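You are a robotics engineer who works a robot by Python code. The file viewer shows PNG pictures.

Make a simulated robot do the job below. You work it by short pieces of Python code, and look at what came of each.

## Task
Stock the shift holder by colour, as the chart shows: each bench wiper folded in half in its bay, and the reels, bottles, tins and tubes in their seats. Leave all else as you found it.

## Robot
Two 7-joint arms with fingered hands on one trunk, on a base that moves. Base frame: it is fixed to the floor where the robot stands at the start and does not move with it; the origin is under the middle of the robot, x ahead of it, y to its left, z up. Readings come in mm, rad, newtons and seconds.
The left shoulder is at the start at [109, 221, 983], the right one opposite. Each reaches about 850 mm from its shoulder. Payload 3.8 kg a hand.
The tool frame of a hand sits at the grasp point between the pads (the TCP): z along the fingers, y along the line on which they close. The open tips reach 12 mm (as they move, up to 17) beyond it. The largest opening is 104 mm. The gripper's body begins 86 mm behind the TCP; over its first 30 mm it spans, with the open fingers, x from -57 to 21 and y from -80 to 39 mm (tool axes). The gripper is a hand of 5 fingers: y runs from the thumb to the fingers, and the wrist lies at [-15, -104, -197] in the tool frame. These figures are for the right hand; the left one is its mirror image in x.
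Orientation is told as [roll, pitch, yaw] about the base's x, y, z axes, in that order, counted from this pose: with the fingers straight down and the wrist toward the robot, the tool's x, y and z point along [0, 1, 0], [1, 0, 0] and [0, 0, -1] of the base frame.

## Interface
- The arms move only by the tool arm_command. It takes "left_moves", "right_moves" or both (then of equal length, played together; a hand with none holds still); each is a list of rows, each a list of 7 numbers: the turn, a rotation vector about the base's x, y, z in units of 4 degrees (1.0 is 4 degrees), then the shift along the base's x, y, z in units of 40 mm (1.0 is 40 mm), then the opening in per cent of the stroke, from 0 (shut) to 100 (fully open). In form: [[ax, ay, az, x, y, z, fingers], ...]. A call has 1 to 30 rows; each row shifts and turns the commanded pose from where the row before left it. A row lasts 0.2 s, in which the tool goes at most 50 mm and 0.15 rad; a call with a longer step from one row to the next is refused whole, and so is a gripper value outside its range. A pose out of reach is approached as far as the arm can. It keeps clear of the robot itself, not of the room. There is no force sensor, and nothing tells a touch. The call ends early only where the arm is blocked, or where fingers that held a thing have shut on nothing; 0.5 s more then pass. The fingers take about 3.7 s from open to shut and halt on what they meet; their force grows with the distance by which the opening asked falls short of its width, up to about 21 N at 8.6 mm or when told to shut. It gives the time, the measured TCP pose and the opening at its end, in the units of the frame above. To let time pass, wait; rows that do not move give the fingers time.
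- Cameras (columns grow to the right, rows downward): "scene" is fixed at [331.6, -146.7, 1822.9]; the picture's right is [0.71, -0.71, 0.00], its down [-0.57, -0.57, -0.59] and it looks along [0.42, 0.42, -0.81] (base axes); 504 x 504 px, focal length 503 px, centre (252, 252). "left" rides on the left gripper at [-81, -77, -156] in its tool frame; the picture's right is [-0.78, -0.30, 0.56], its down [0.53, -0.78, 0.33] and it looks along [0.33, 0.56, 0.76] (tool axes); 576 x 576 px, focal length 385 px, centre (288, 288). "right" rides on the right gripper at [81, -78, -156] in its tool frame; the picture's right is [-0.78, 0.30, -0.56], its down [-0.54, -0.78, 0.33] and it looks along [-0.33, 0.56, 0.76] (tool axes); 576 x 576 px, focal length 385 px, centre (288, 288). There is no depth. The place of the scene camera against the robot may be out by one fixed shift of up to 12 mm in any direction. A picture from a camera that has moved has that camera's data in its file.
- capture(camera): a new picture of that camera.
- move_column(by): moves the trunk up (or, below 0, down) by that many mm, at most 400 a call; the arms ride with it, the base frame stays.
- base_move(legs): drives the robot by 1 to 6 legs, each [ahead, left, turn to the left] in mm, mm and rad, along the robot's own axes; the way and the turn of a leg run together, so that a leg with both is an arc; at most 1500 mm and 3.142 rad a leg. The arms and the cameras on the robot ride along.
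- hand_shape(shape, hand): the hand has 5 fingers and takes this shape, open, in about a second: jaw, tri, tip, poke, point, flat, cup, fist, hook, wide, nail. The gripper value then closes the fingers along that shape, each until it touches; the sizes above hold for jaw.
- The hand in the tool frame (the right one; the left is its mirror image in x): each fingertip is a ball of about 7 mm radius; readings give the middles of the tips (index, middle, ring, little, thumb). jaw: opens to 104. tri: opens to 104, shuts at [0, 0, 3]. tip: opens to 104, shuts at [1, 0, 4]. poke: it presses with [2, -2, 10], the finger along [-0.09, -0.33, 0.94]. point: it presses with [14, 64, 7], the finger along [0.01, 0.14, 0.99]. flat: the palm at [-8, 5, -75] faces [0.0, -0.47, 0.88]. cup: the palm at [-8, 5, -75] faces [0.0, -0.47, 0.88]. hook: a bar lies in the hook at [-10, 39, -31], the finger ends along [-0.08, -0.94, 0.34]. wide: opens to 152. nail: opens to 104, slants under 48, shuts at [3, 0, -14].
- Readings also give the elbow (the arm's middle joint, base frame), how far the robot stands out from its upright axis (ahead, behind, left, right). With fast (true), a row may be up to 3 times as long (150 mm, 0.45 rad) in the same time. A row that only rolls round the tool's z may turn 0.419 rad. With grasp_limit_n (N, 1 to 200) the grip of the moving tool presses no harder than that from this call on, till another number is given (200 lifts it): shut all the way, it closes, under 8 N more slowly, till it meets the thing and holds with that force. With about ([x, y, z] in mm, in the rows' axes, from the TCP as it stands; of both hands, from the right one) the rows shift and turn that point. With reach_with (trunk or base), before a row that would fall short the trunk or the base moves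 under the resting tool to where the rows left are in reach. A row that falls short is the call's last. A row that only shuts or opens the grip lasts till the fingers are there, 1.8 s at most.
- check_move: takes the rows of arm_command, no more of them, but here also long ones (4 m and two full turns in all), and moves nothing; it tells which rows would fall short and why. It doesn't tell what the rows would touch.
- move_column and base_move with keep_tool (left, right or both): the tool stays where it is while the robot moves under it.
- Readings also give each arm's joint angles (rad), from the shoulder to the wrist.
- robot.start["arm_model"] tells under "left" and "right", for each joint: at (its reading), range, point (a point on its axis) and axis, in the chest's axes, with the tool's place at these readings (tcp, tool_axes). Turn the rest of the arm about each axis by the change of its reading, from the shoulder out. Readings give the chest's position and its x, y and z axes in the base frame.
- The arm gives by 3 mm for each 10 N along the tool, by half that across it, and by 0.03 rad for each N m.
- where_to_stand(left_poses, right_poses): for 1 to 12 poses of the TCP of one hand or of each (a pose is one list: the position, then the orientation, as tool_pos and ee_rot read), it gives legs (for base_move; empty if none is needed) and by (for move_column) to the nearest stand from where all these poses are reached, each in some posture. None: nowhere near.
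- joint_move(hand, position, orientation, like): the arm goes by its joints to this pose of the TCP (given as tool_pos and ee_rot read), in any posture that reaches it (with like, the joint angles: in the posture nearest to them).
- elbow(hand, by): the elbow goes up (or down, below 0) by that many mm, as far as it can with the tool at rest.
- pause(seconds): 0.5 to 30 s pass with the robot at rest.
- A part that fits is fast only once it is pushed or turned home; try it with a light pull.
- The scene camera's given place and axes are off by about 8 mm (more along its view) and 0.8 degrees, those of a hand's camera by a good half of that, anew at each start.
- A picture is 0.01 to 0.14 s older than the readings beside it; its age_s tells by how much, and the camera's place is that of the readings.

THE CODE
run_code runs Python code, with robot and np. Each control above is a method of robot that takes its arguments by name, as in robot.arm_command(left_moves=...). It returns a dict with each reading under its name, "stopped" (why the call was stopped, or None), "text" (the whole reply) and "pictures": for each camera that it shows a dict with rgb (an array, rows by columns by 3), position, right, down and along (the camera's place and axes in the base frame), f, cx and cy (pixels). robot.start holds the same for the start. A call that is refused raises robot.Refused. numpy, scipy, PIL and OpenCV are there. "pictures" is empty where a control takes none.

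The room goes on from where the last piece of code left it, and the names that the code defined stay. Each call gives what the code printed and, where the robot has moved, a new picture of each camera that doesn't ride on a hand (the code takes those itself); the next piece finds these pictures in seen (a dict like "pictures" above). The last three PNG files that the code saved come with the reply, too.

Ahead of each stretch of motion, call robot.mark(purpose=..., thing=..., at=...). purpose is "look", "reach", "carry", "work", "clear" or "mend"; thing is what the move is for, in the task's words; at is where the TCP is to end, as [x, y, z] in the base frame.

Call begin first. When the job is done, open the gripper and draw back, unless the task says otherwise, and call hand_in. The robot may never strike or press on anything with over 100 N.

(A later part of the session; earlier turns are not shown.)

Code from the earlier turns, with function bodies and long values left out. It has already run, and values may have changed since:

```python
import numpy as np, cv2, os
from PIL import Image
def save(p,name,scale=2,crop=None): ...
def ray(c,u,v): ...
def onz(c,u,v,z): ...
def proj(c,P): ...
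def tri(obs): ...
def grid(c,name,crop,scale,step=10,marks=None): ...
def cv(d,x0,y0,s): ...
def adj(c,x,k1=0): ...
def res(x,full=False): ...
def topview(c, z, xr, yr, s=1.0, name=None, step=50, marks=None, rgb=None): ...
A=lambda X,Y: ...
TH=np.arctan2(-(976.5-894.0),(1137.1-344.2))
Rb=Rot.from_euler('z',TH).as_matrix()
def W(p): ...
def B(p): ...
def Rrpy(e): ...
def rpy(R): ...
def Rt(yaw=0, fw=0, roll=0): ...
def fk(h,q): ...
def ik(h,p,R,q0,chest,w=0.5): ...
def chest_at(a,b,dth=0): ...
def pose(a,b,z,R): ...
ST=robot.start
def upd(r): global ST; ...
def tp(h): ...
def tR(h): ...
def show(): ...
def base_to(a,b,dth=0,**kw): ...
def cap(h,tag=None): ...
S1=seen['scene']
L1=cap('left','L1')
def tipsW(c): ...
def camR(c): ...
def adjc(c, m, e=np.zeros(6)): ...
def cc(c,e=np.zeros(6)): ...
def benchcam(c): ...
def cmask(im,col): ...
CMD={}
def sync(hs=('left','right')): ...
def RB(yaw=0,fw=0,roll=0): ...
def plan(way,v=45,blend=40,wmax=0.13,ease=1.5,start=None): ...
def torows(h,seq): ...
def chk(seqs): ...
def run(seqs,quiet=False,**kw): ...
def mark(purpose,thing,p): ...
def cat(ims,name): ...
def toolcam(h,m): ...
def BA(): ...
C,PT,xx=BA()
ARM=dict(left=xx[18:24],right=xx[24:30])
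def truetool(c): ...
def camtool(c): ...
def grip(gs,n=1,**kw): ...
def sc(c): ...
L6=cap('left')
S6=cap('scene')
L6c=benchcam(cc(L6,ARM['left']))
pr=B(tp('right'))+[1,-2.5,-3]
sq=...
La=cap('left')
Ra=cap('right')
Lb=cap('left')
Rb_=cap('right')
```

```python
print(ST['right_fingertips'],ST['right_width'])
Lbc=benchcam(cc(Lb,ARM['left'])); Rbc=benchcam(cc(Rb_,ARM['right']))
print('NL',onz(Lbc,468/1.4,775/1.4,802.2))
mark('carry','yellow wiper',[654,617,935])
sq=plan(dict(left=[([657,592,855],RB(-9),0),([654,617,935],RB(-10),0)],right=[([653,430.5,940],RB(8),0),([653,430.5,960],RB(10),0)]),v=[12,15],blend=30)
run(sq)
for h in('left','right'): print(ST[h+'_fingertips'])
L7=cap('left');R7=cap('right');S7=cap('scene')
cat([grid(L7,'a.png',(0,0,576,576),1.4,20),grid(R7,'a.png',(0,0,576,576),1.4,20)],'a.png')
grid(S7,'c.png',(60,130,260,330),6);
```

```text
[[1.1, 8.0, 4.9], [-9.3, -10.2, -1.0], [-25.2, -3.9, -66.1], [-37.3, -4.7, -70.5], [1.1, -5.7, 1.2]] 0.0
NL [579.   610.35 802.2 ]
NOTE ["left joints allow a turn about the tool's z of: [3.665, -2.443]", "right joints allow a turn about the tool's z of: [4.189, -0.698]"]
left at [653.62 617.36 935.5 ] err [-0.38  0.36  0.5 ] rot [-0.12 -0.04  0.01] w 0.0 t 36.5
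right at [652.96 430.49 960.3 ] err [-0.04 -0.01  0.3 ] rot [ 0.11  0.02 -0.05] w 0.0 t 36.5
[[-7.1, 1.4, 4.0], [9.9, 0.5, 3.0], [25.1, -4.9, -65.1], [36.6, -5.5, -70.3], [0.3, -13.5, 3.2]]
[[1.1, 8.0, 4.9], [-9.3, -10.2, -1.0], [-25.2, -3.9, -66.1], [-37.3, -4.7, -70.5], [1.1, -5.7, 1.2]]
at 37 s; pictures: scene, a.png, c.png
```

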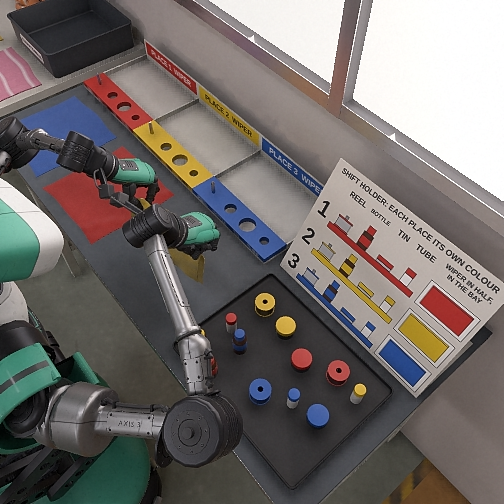

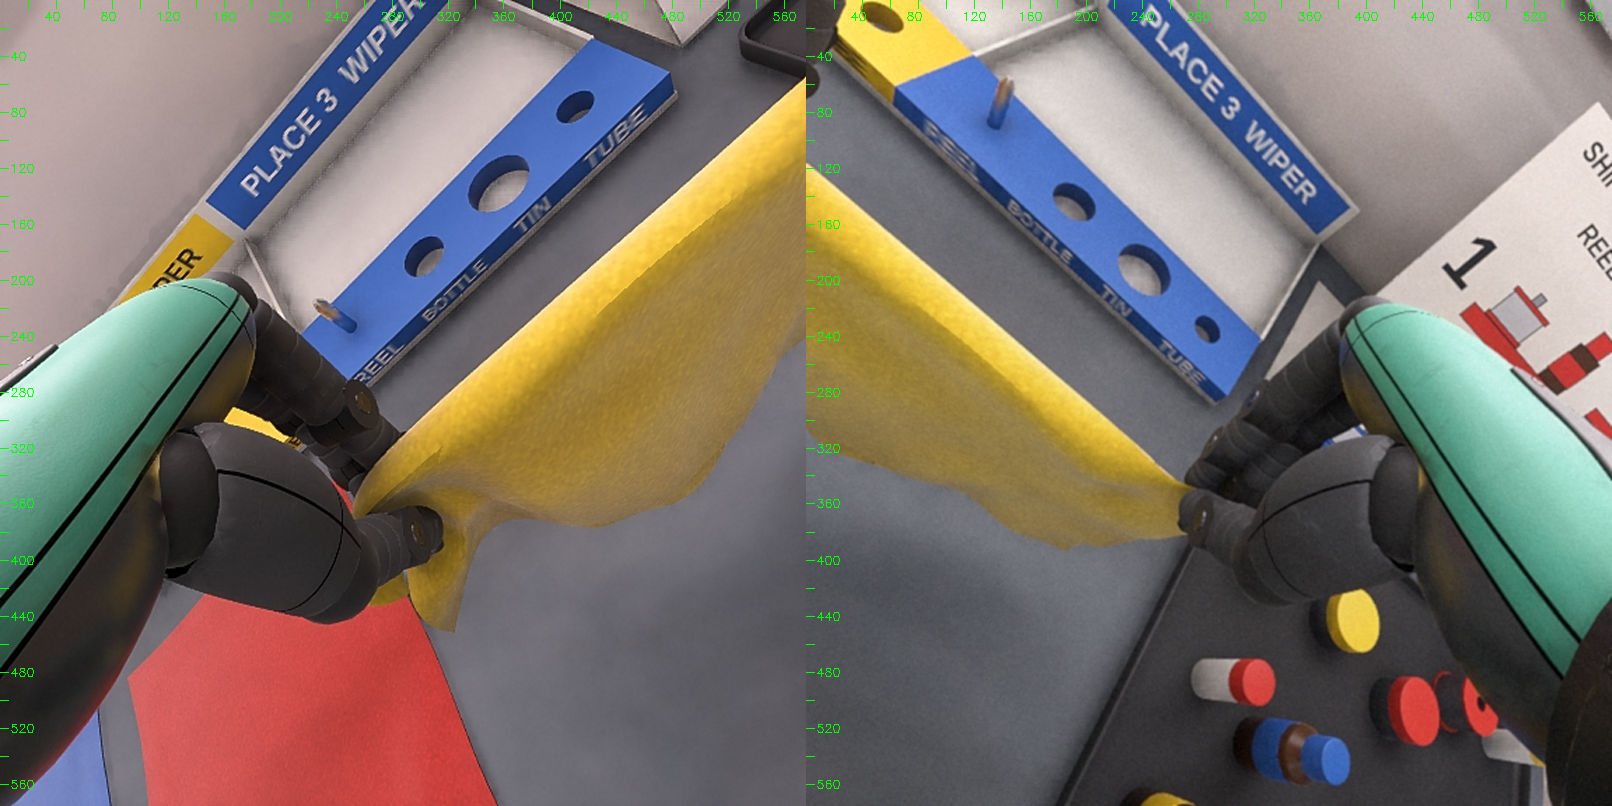

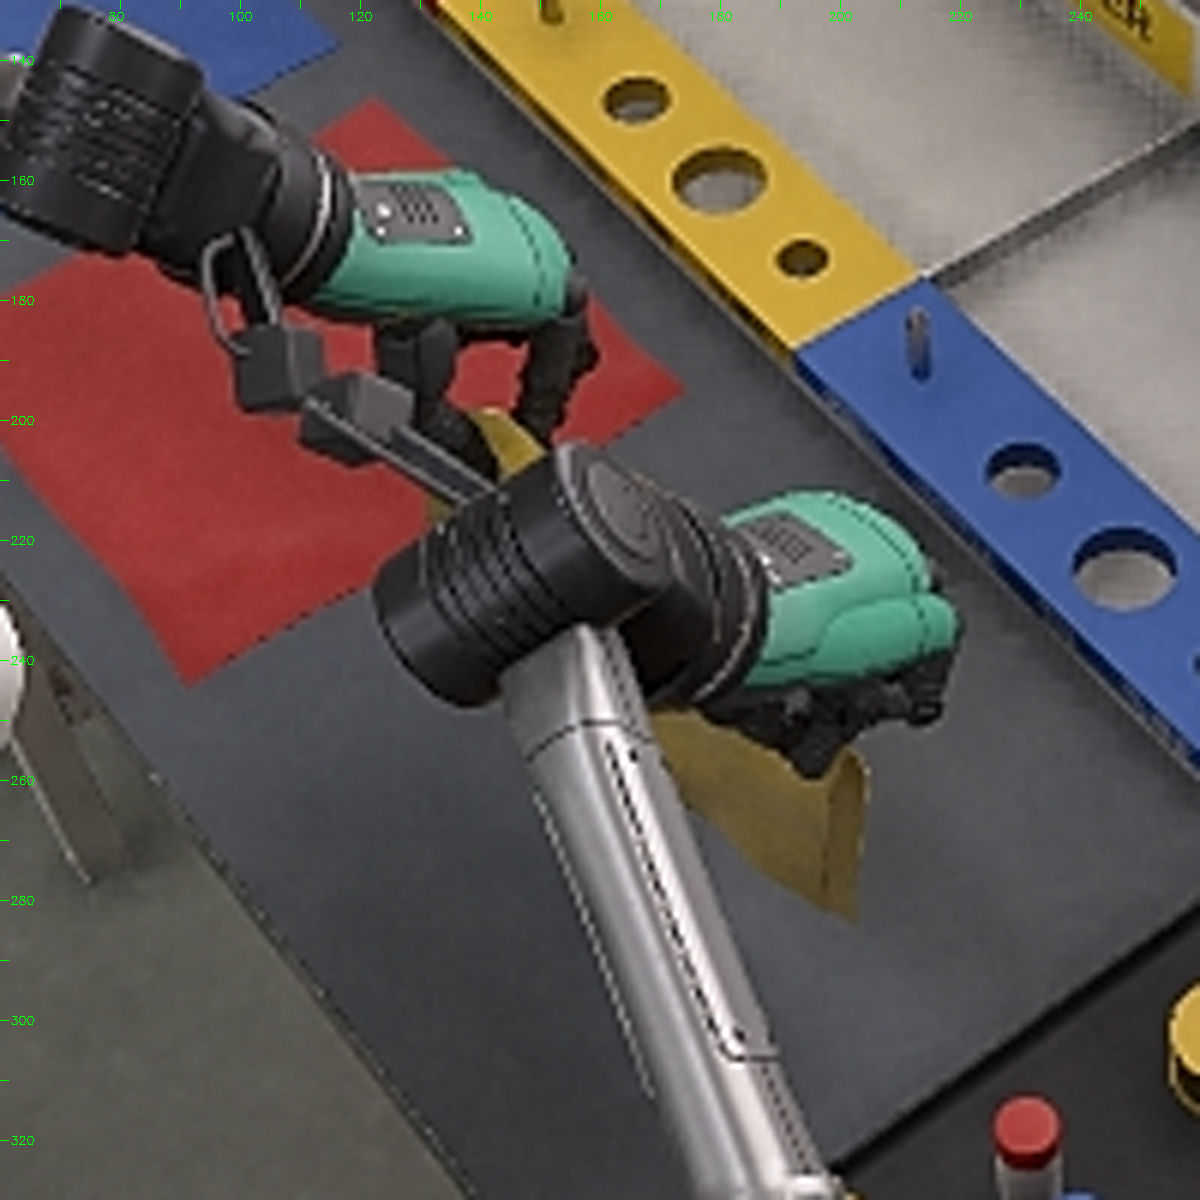

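```python
def sideview(c,a,br,zr,s,step=20):
    zs=np.arange(zr[1],zr[0],-1/s)-0.5/s; ys=np.arange(br[1],br[0],-1/s)-0.5/s
    Z,Y=np.meshgrid(zs,ys,indexing='ij')
    uv=proj(c,np.c_[np.full(Z.size,a),Y.ravel(),Z.ravel()])
    im=cv2.remap(np.ascontiguousarray(c['rgb']),(uv[:,0]-0.5).reshape(Z.shape).astype('f4'),(uv[:,1]-0.5).reshape(Z.shape).astype('f4'),cv2.INTER_CUBIC)
    for z in range((int(zr[0])//step+1)*step,int(zr[1]),step):
        v=int((zr[1]-z)*s); cv2.putText(im,str(z),(2,v+4),cv2.FONT_HERSHEY_SIMPLEX,0.4,(0,255,0),1)
        for y in range((int(br[0])//step+1)*step,int(br[1]),step):
            u=int((br[1]-y)*s); cv2.circle(im,(u,v),1,(0,255,0),-1); cv2.putText(im,str(y),(u-12,12),cv2.FONT_HERSHEY_SIMPLEX,0.4,(0,255,0),1)
    return im
def bc(c): return benchcam(cc(c,ARM[c['cam']]) if c['cam']!='scene' else cc(c))
Image.fromarray(np.vstack([sideview(bc(c),650,(380,690),(810,1000),2.8) for c in (L7,R7,S7)])).save('a.png')
```

```text
at 37 s; pictures: a.png
```

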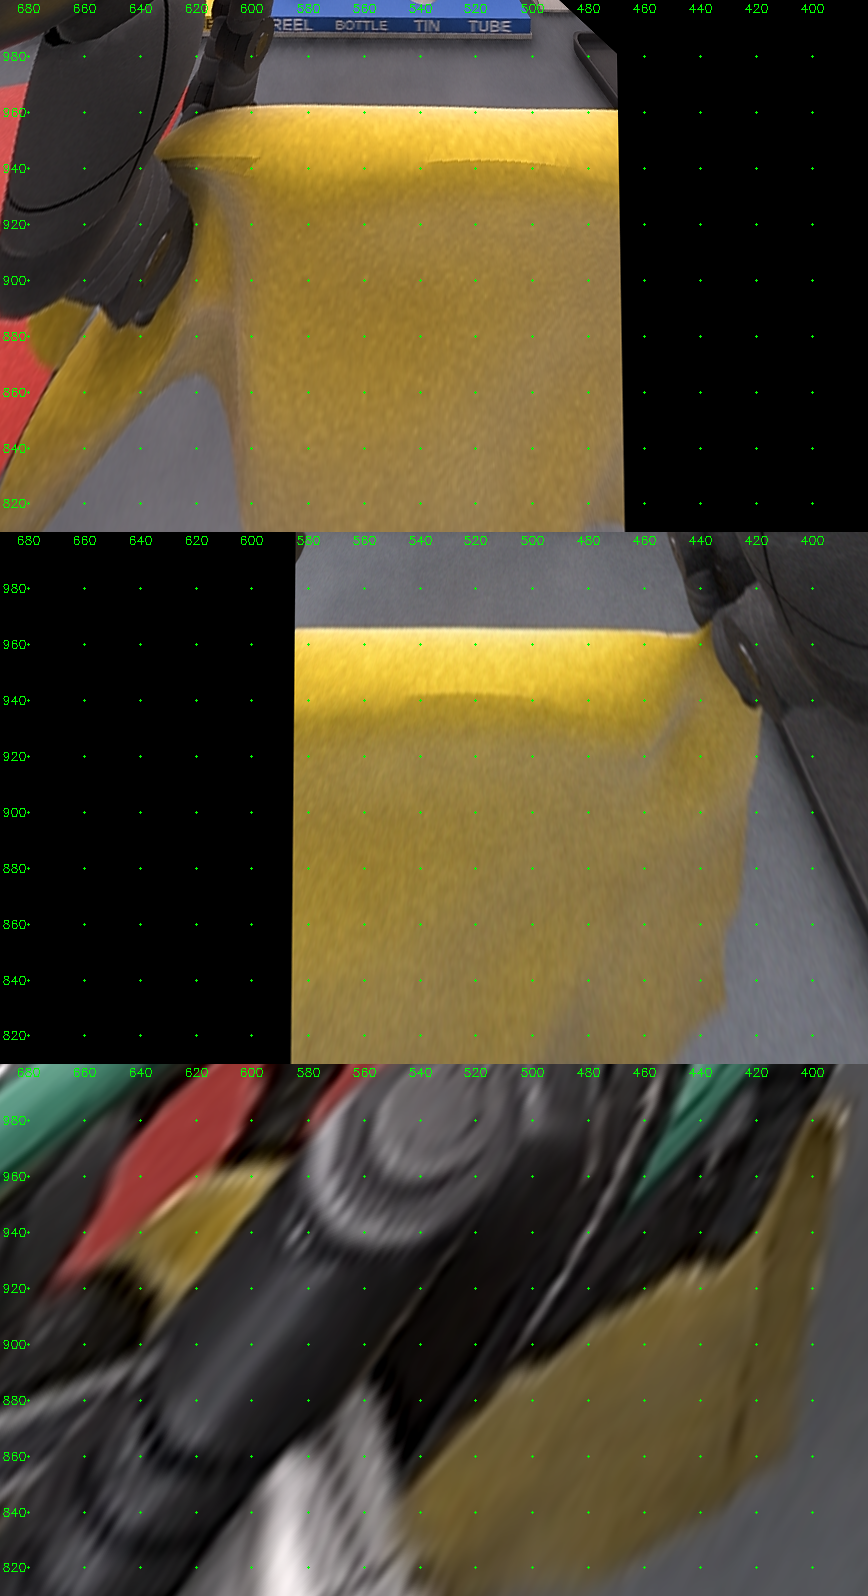

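```python
def toolside(S,c,x=0,s=3.5):
    p,R=truetool(cc(c,ARM[c['cam']]))
    zs=np.arange(-220,30,1/s); ys=np.arange(-130,90,1/s)
    Z,Y=np.meshgrid(zs,ys,indexing='ij')
    uv=proj(sc(S),p+np.c_[np.full(Z.size,x),Y.ravel(),Z.ravel()]@R.T)
    im=cv2.remap(np.ascontiguousarray(S['rgb']),(uv[:,0]-0.5).reshape(Z.shape).astype('f4'),(uv[:,1]-0.5).reshape(Z.shape).astype('f4'),cv2.INTER_CUBIC)
    im=(255*(im/255.)**0.6).astype('u1')
    for z in range(-200,30,20):
        v=int((z+220)*s); cv2.putText(im,str(z),(2,v+4),cv2.FONT_HERSHEY_SIMPLEX,0.4,(0,255,0),1)
        for y in range(-120,90,20):
            u=int((y+130)*s); cv2.circle(im,(u,v),1,(0,255,0),-1); cv2.putText(im,str(y),(u-12,12),cv2.FONT_HERSHEY_SIMPLEX,0.4,(0,255,0),1)
    return im
cat([toolside(S6,L6),toolside(S1,L1)],'a.png')
```

```text
at 37 s; pictures: a.png
```

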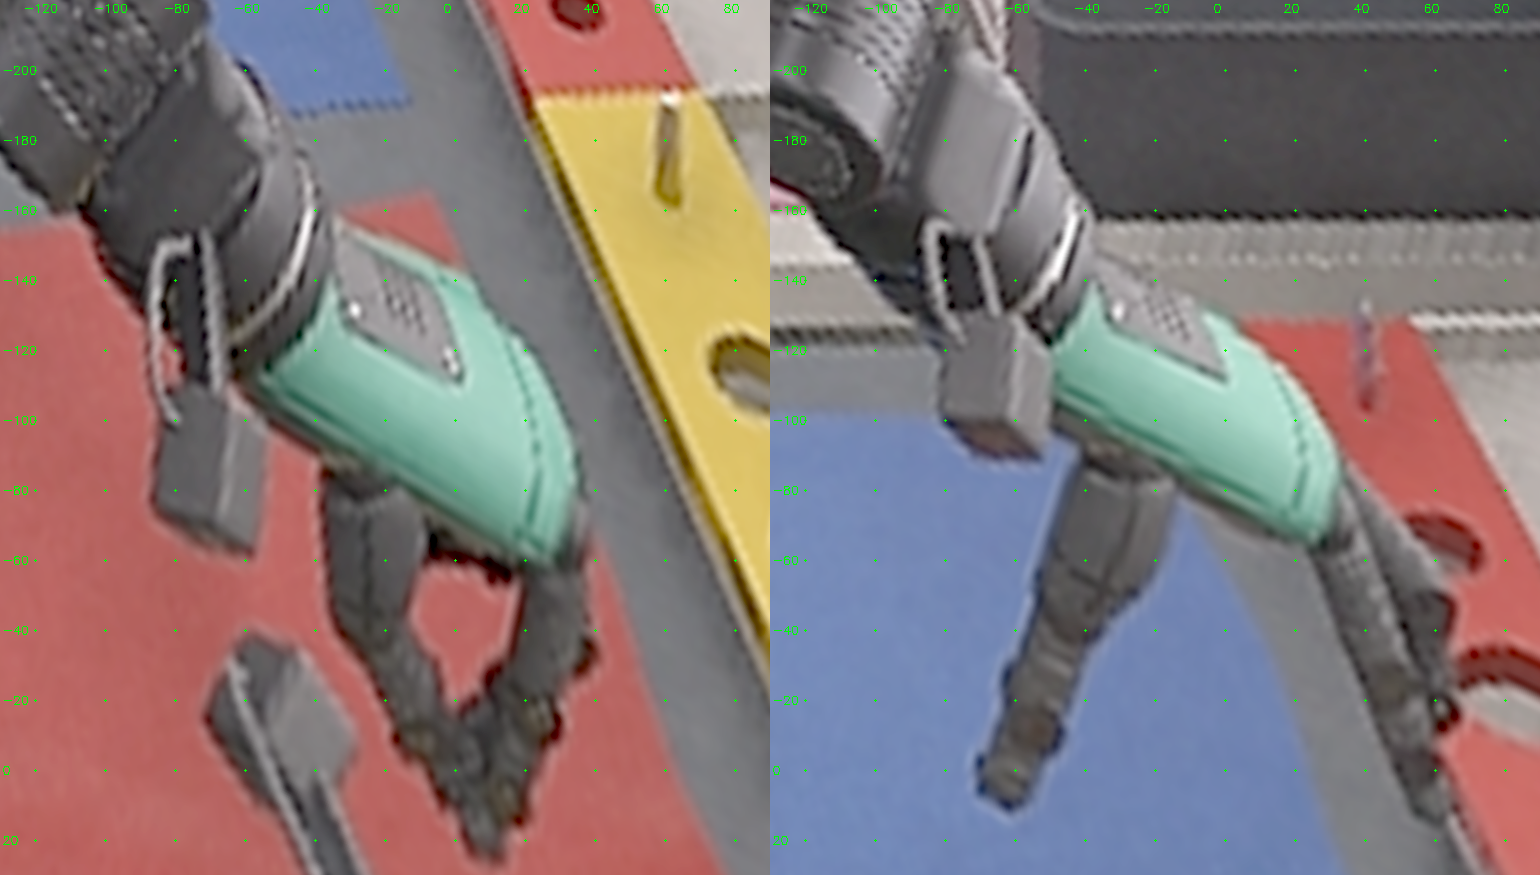

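```python
def base_go(a,b,dth=0):
    x0,y0,t0=ST['robot x, y, heading']; before={h:(B(tp(h)),Rb.T@tR(h)) for h in CMD}
    r=base_to(a,b,dth)
    x,y,t=ST['robot x, y, heading']
    for h in CMD:   # carry the commanded poses along with the base
        CMD[h]=[B(tp(h)),Rb.T@tR(h),CMD[h][2]]
    print('base',B([x,y,0])[:2],round(np.degrees(t-TH),2),{h:B(tp(h)) for h in CMD},'t',ST['time'])
    return r
mark('carry','yellow wiper',[1035,926,912])
base_go(160,835)
print(ST['left_fingertips'],ST['right_fingertips'])
bl,br=833.5+96.5-4,833.5-96.5+2.5
sq=plan(dict(left=[([790,bl,982],RB(-10,10),0),([905,bl,982],RB(-10,17),0),([1035,bl,914],RB(-10,24),0)],
             right=[([790,br,1007],RB(10,10),0),([905,br,1007],RB(10,17),0),([1035,br,939],RB(10,24),0)]),v=[30,30,24],blend=50,ease=2.5)
chk(sq);
```

```text
base [159.69 836.52] -0.31 {'left': array([654.5 , 907.51, 935.2 ]), 'right': array([652.79, 721.03, 960.3 ])} t 39.6
[[-7.1, 1.4, 4.0], [9.9, 0.5, 3.0], [25.1, -4.9, -65.1], [36.6, -5.5, -70.3], [0.3, -13.5, 3.2]] [[1.1, 8.0, 4.9], [-9.3, -10.2, -1.0], [-25.2, -3.9, -66.1], [-37.3, -4.7, -70.5], [1.1, -5.7, 1.2]]
18 rows: every row is in reach
left fingertips at the last pose, as now bent (base frame): [[1126.0, 806.0, 911.0], [1130.0, 822.0, 912.0], [1102.0, 846.0, 972.0], [1103.0, 858.0, 976.0], [1115.0, 816.0, 907.0]]
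right fingertips at the last pose, as now bent (base frame): [[1115.0, 631.0, 938.0], [1097.0, 617.0, 936.0], [1077.0, 601.0, 998.0], [1075.0, 589.0, 1002.0], [1101.0, 629.0, 936.0]]
at 40 s; pictures: scene
```

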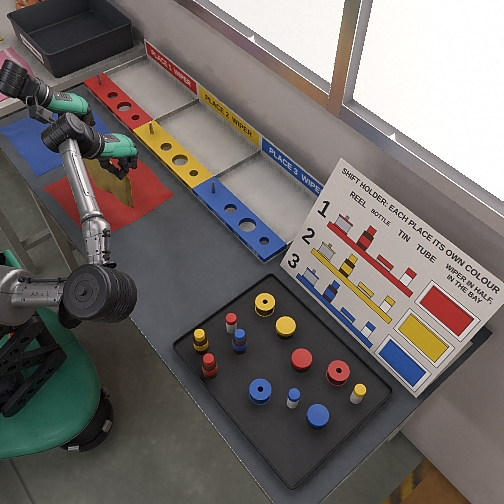

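```python
run(sq); show()
def look(n='a.png',s=1.4,crop=None,cs=5):
    Lx=cap('left');Rx=cap('right');Sx=cap('scene')
    cat([grid(Lx,n,(0,0,576,576),s,20),grid(Rx,n,(0,0,576,576),s,20)],n)
    if crop: grid(Sx,'c.png',crop,cs)
    return Lx,Rx,Sx
L8,R8,S8=look(crop=(70,20,290,220),cs=6)
```

```text
NOTE ["left joints allow a turn about the tool's z of: [0.349, -0.698]", "right joints allow a turn about the tool's z of: [0.524, 0.0]"]
left at [1035.65  924.84  914.2 ] err [ 0.65 -1.16  0.2 ] rot [ 0.09 -0.08 -0.11] w 0.0 t 44.6
right at [1035.58  739.04  938.5 ] err [ 0.58 -0.46 -0.5 ] rot [ 0.   -0.01  0.12] w 0.0 t 44.6
t 44.6 base [159.7  836.42] -0.31
left [1035.65  924.84  914.2 ] [  0.11 -24.06 -10.16] w 0.0 q [ 1.89  0.19 -1.1   0.68  0.85 -0.79  0.36] el [ 563. 1082.  983.]
right [1035.58  739.04  938.5 ] [  0.   -24.01  10.12] w 0.0 q [ 2.06  0.18 -1.48  0.6  -1.92  0.72 -2.77] el [ 557.  589. 1022.]
at 45 s; pictures: scene, a.png, c.png
```

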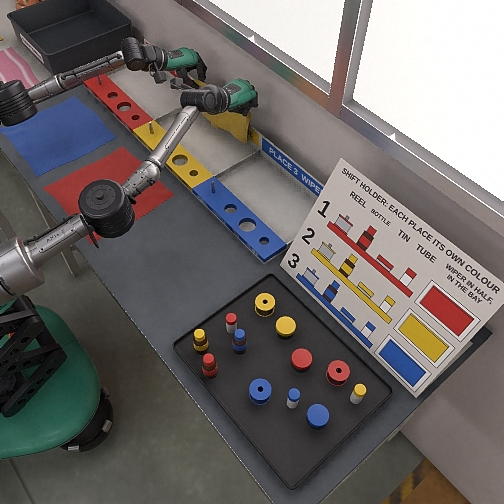

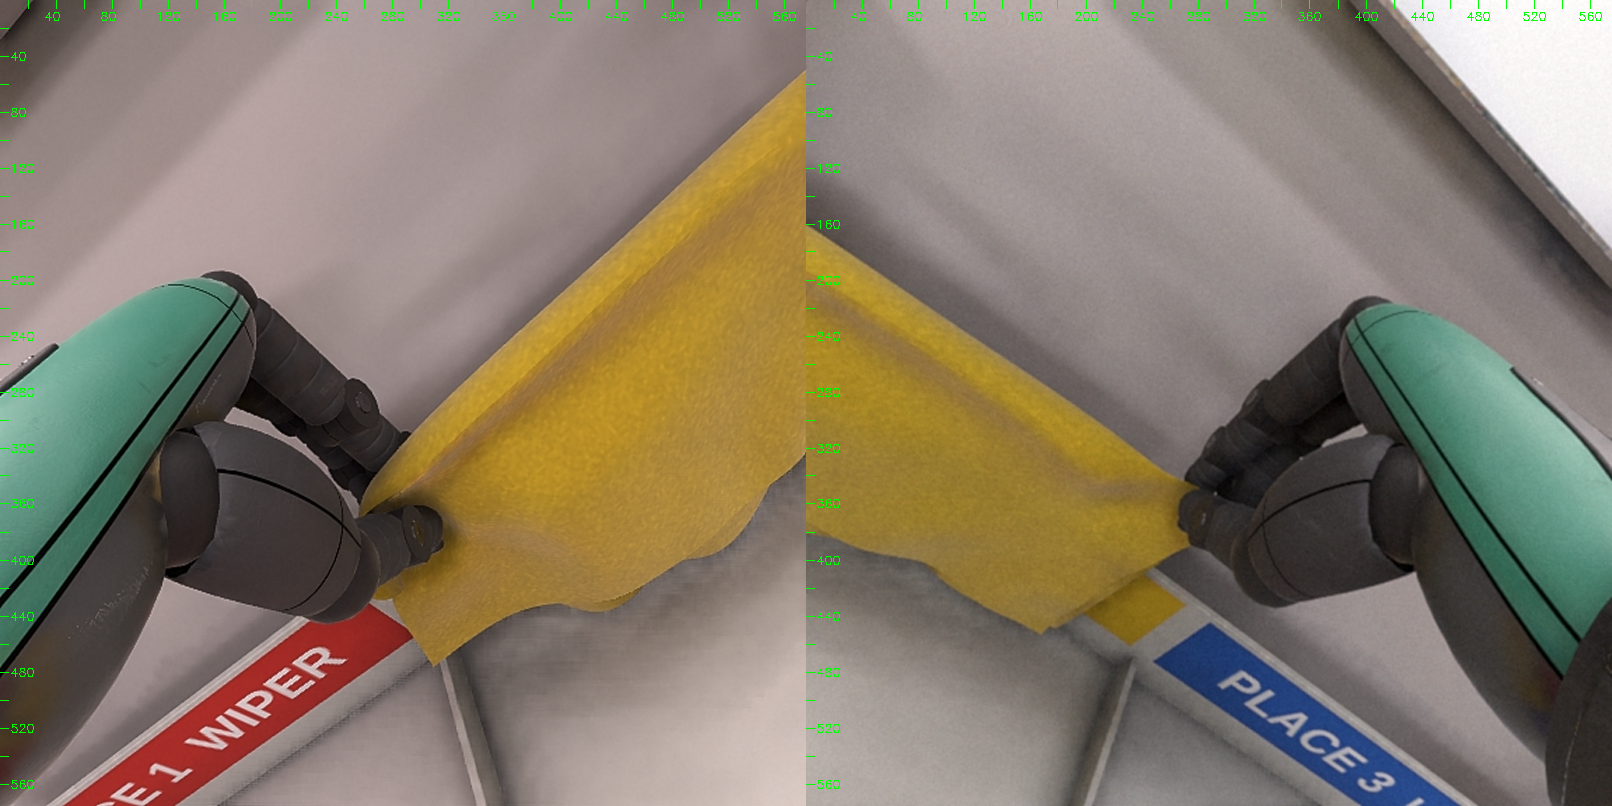

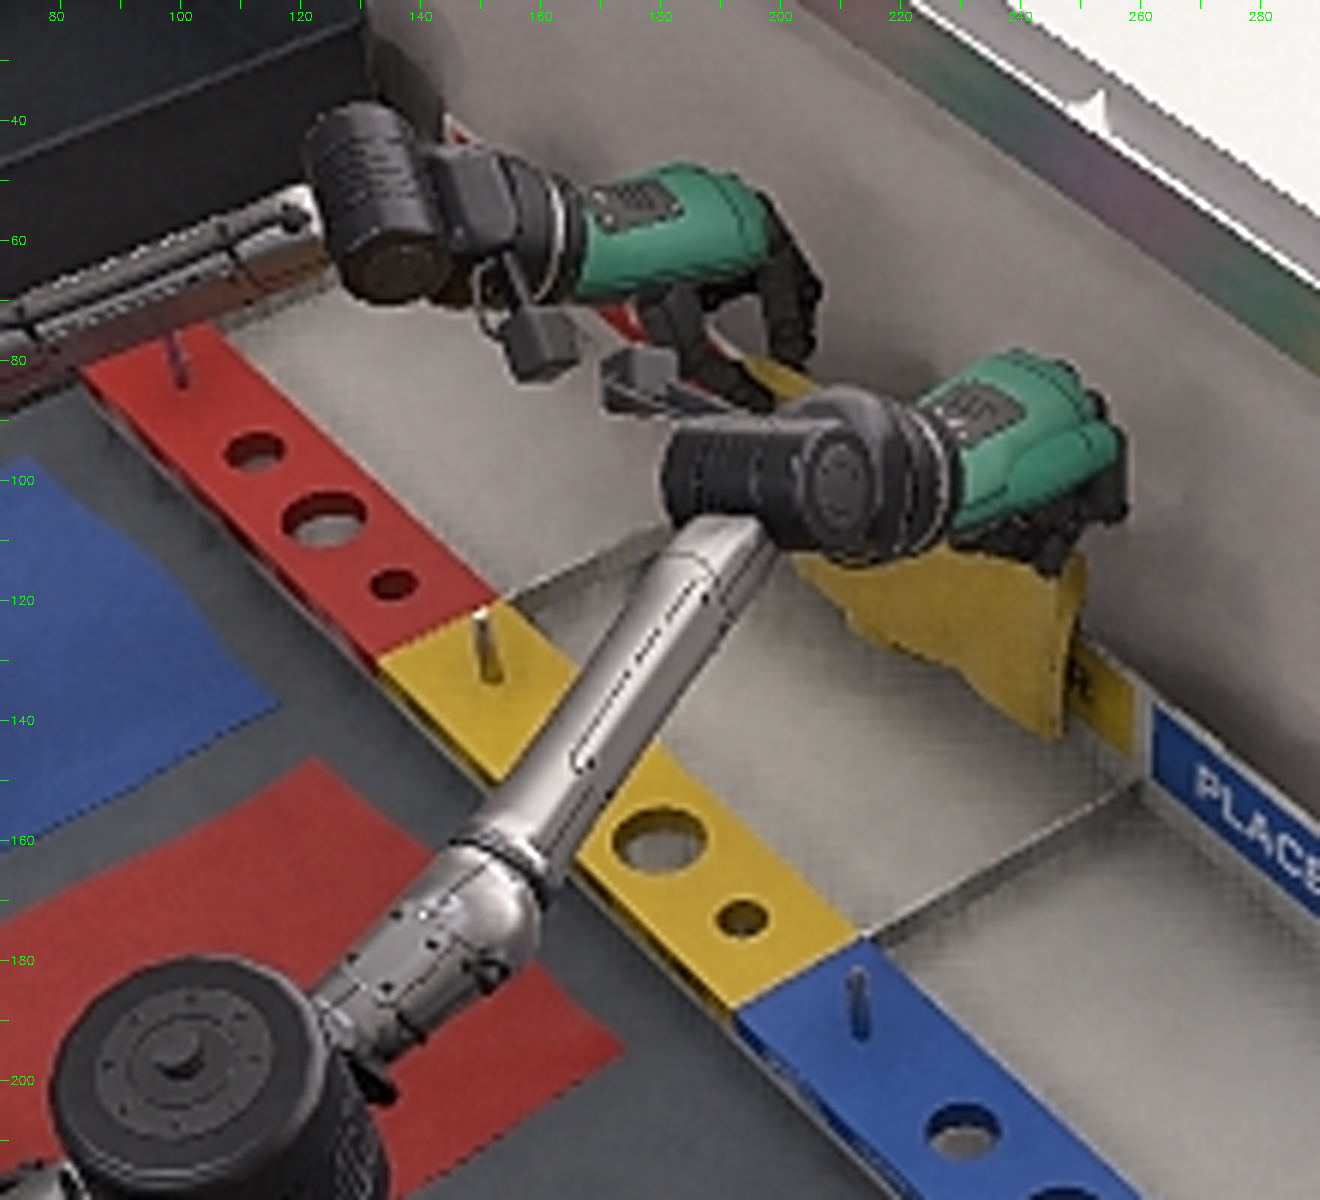

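```python
Sb=bc(S8);Lb8=bc(L8);Rb8=bc(R8)
print(tri([(Sb,246.3,143.5),(Rb8,169.3,451.4)]))
print(tri([(Sb,958/6+70,668/6+20),(Rb8,(935-806)/1.4,567/1.4)]))
def ona(c,u,v,a):
    o,d=ray(c,u,v); return o+d*(a-o[0])/d[0]
for a in (1020,1030,1040,1050): print(a,ona(Lb8,312,475.7,a),ona(Lb8,600/1.4,611/1.4,a),ona(Lb8,540/1.4,604/1.4,a),ona(Lb8,720/1.4,552/1.4,a),ona(Lb8,385/1.4,599/1.4,a))
print('divider ends',onz(Lb8,445/1.4,660/1.4,822),onz(Rb8,(1133-806)/1.4,660/1.4,822))
print('label corners',onz(Lb8,413/1.4,637/1.4,826.7),onz(Rb8,(1153-806)/1.4,661/1.4,826.7),B(PT['rlBR']),B(PT['blBL']))
```

```text
(array([1043.95,  736.93,  814.32]), [array([-0.1,  0.1]), array([ 0.5, -0.7])])
(array([1030.6 ,  795.27,  828.32]), [array([ 0.2, -0.2]), array([-0.8,  1. ])])
1020 [1020.    968.18  847.84] [1020.    907.54  819.26] [1020.    921.48  843.17] [1020.    858.08  808.06] [1020.    956.82  891.93]
1030 [1030.    975.47  834.66] [1030.    910.1   803.86] [1030.    925.13  829.63] [1030.    856.79  791.78] [1030.    963.23  882.18]
1040 [1040.    982.76  821.48] [1040.    912.67  788.45] [1040.    928.78  816.09] [1040.    855.51  775.51] [1040.    969.63  872.44]
1050 [1050.    990.05  808.3 ] [1050.    915.24  773.05] [1050.    932.44  802.55] [1050.    854.22  759.23] [1050.    976.04  862.7 ]
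divider ends [1039.71  977.69  822.  ] [1052.27  691.2   822.  ]
label corners [1056.26  988.3   826.7 ] [1054.71  682.65  826.7 ] [1055.54  988.54  827.03] [1053.78  679.01  826.65]
at 45 s; pictures: none, as the robot has not moved
```

```python
mark('carry','yellow wiper',[945,922.5,827])
sq=plan(dict(left=[([1024,924,901],RB(-10,24),0),([998,923,890],RB(-10,24),0),([975,922.5,868],RB(-10,22),0)],
             right=[([1022,738,925],RB(10,24),0),([991,736.5,912],RB(10,24),0),([962,735.5,879],RB(10,22),0)]),v=13,blend=12)
run(sq)
L8,R8,S8=look(crop=(70,20,290,220),cs=6)
```

```text
NOTE ["left joints allow a turn about the tool's z of: [1.047, -1.222]", "right joints allow a turn about the tool's z of: [1.396, -0.349]"]
left at [975.24 921.78 869.3 ] err [ 0.24 -0.72  1.3 ] rot [ 0.26 -0.05  0.12] w 0.0 t 48.2
right at [961.47 735.25 879.8 ] err [-0.53 -0.25  0.8 ] rot [ 0.15 -0.27 -0.01] w 0.0 t 48.2
at 48 s; pictures: scene, a.png, c.png
```

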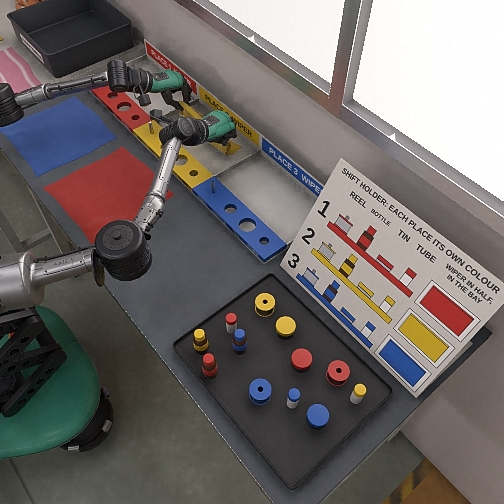

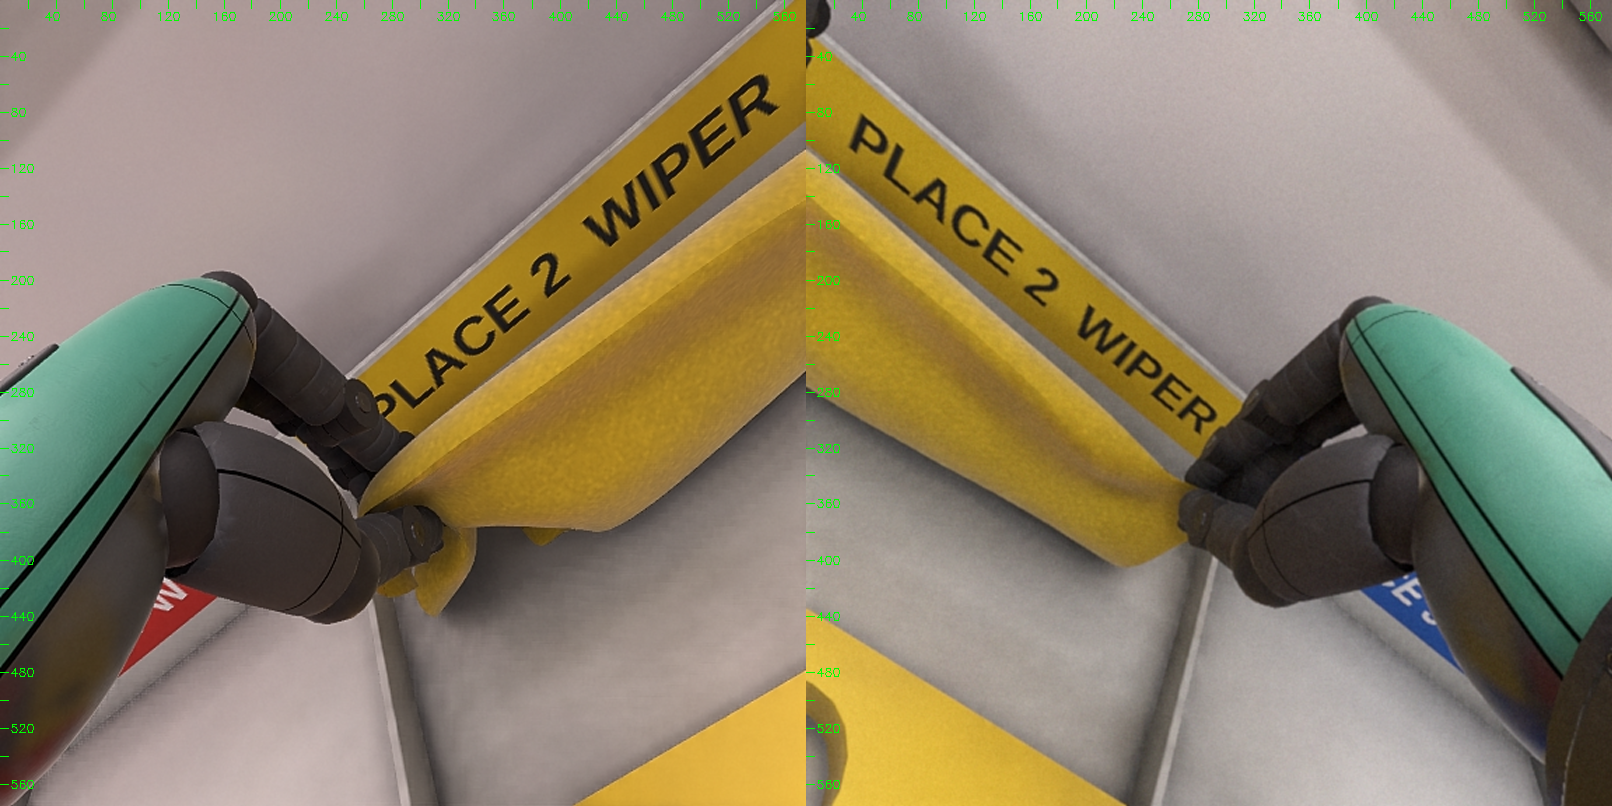

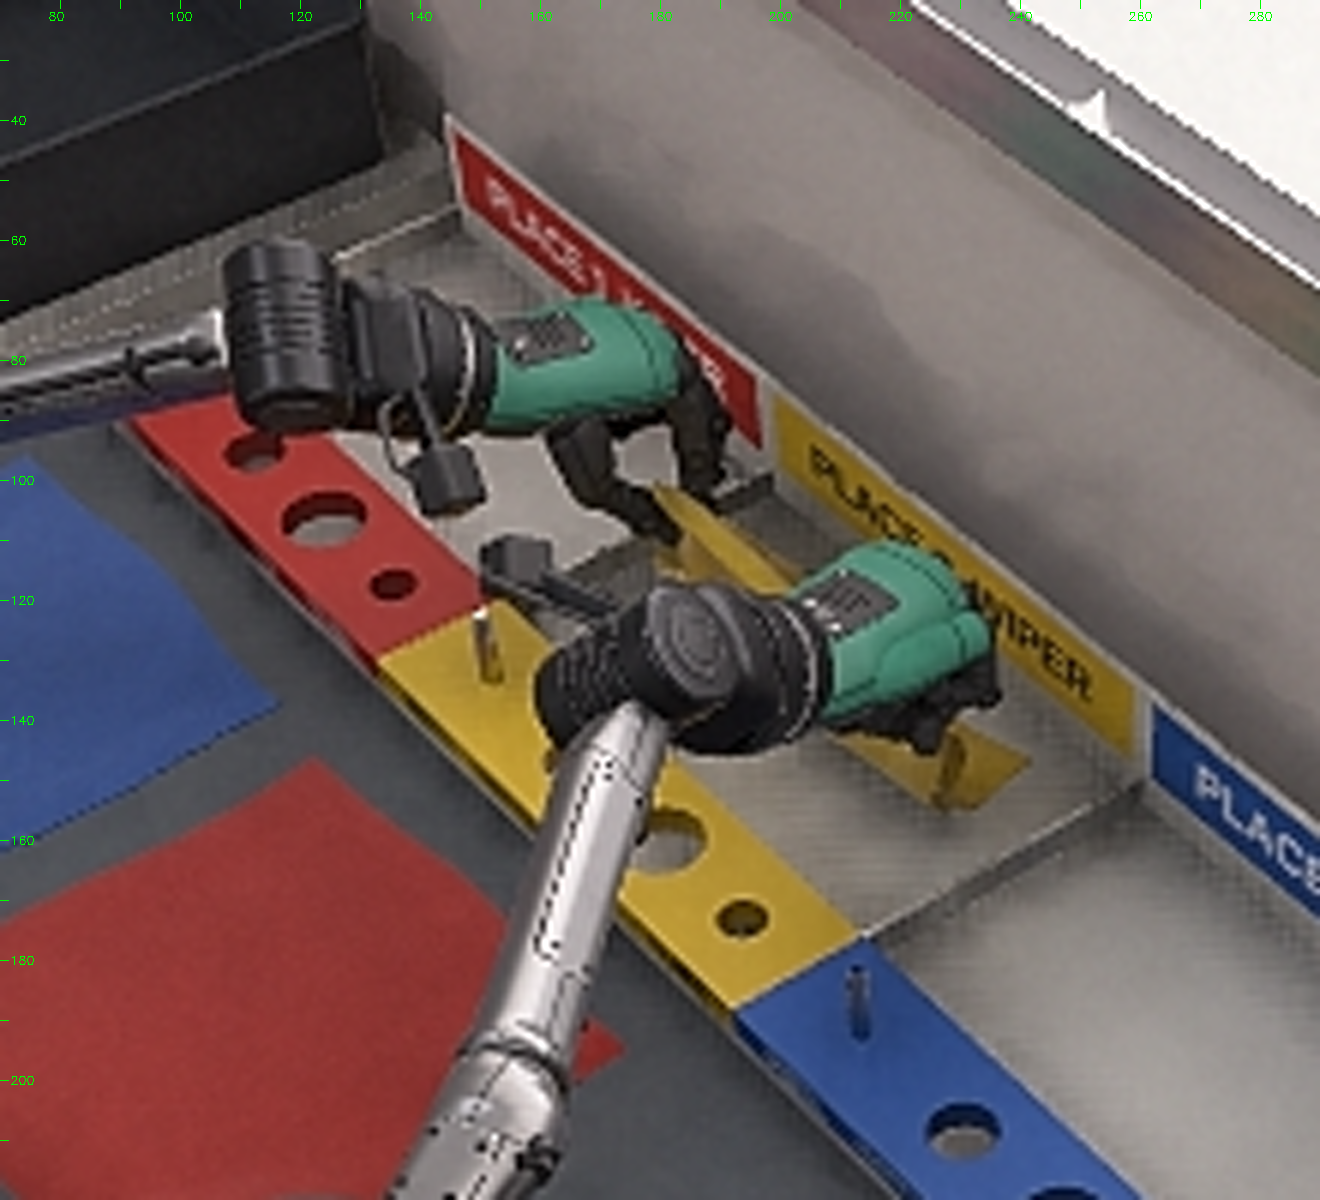

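```python
Sb=bc(S8);Lb8=bc(L8);Rb8=bc(R8)
print(onz(Sb,1031/6+70,762/6+20,806))
for z in (805,815,825,840): print(z,onz(Lb8,433/1.4,616/1.4,z),onz(Lb8,540/1.4,545/1.4,z),onz(Lb8,610/1.4,530/1.4,z),onz(Lb8,385/1.4,596/1.4,z))
a=grid(L8,'a.png',(240,330,460,470),7,10)
Image.fromarray((255*(a/255.)**0.7).astype('u1')).save('a.png')
```

```text
[1031.14  740.97  806.  ]
805 [976.69 960.47 805.  ] [974.07 906.33 805.  ] [961.43 881.19 805.  ] [1001.76  981.54  805.  ]
815 [968.44 955.19 815.  ] [965.97 904.2  815.  ] [954.06 880.52 815.  ] [992.05 975.04 815.  ]
825 [960.19 949.9  825.  ] [957.88 902.07 825.  ] [946.7  879.85 825.  ] [982.35 968.53 825.  ]
840 [947.81 941.98 840.  ] [945.73 898.87 840.  ] [935.66 878.84 840.  ] [967.78 958.77 840.  ]
at 48 s; pictures: a.png
```

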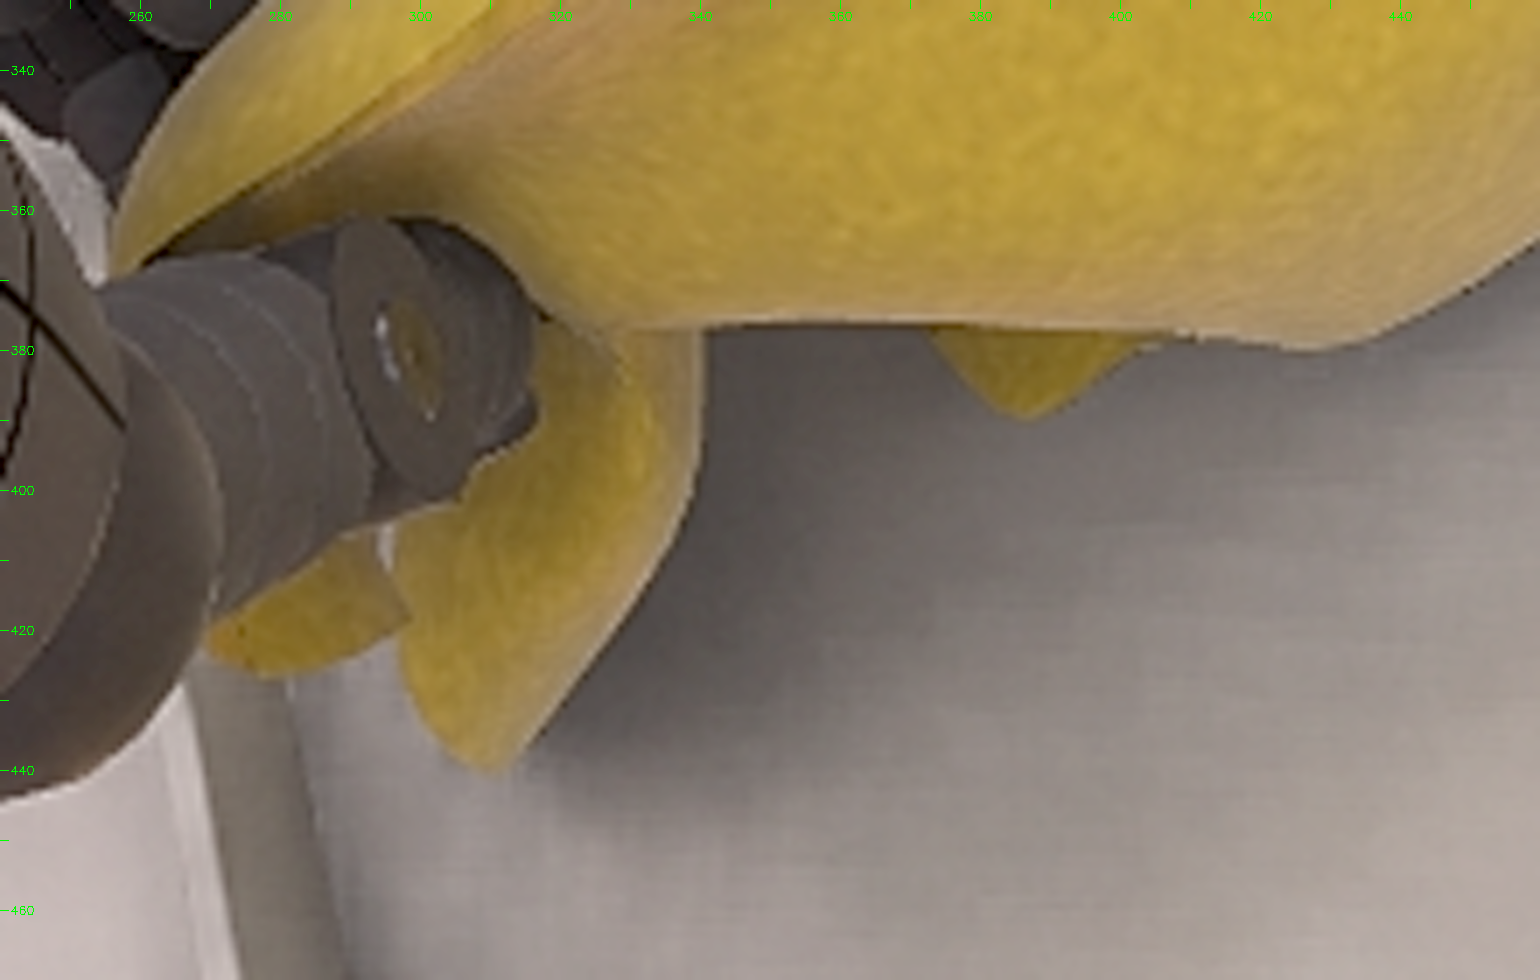

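```python
sq=plan(dict(left=[([962,922,850],RB(-10,20),0),([953,922,836],RB(-10,18),0)],
             right=[([940,734,856],RB(10,20),0),([925,733,838],RB(10,18),0)]),v=12,blend=12)
run(sq)
L8,R8,S8=look(crop=(110,50,290,200),cs=8)
```

```text
NOTE ["left joints allow a turn about the tool's z of: [1.222, -1.396]", "right joints allow a turn about the tool's z of: [1.745, -0.349]"]
left at [953.3 921.  836.9] err [ 0.3 -1.   0.9] rot [ 0.07 -0.24 -0.24] w 0.0 t 50.1
right at [924.31 732.99 838.3 ] err [-0.69 -0.01  0.3 ] rot [ 0.04 -0.22  0.01] w 0.0 t 50.1
at 50 s; pictures: scene, a.png, c.png
```

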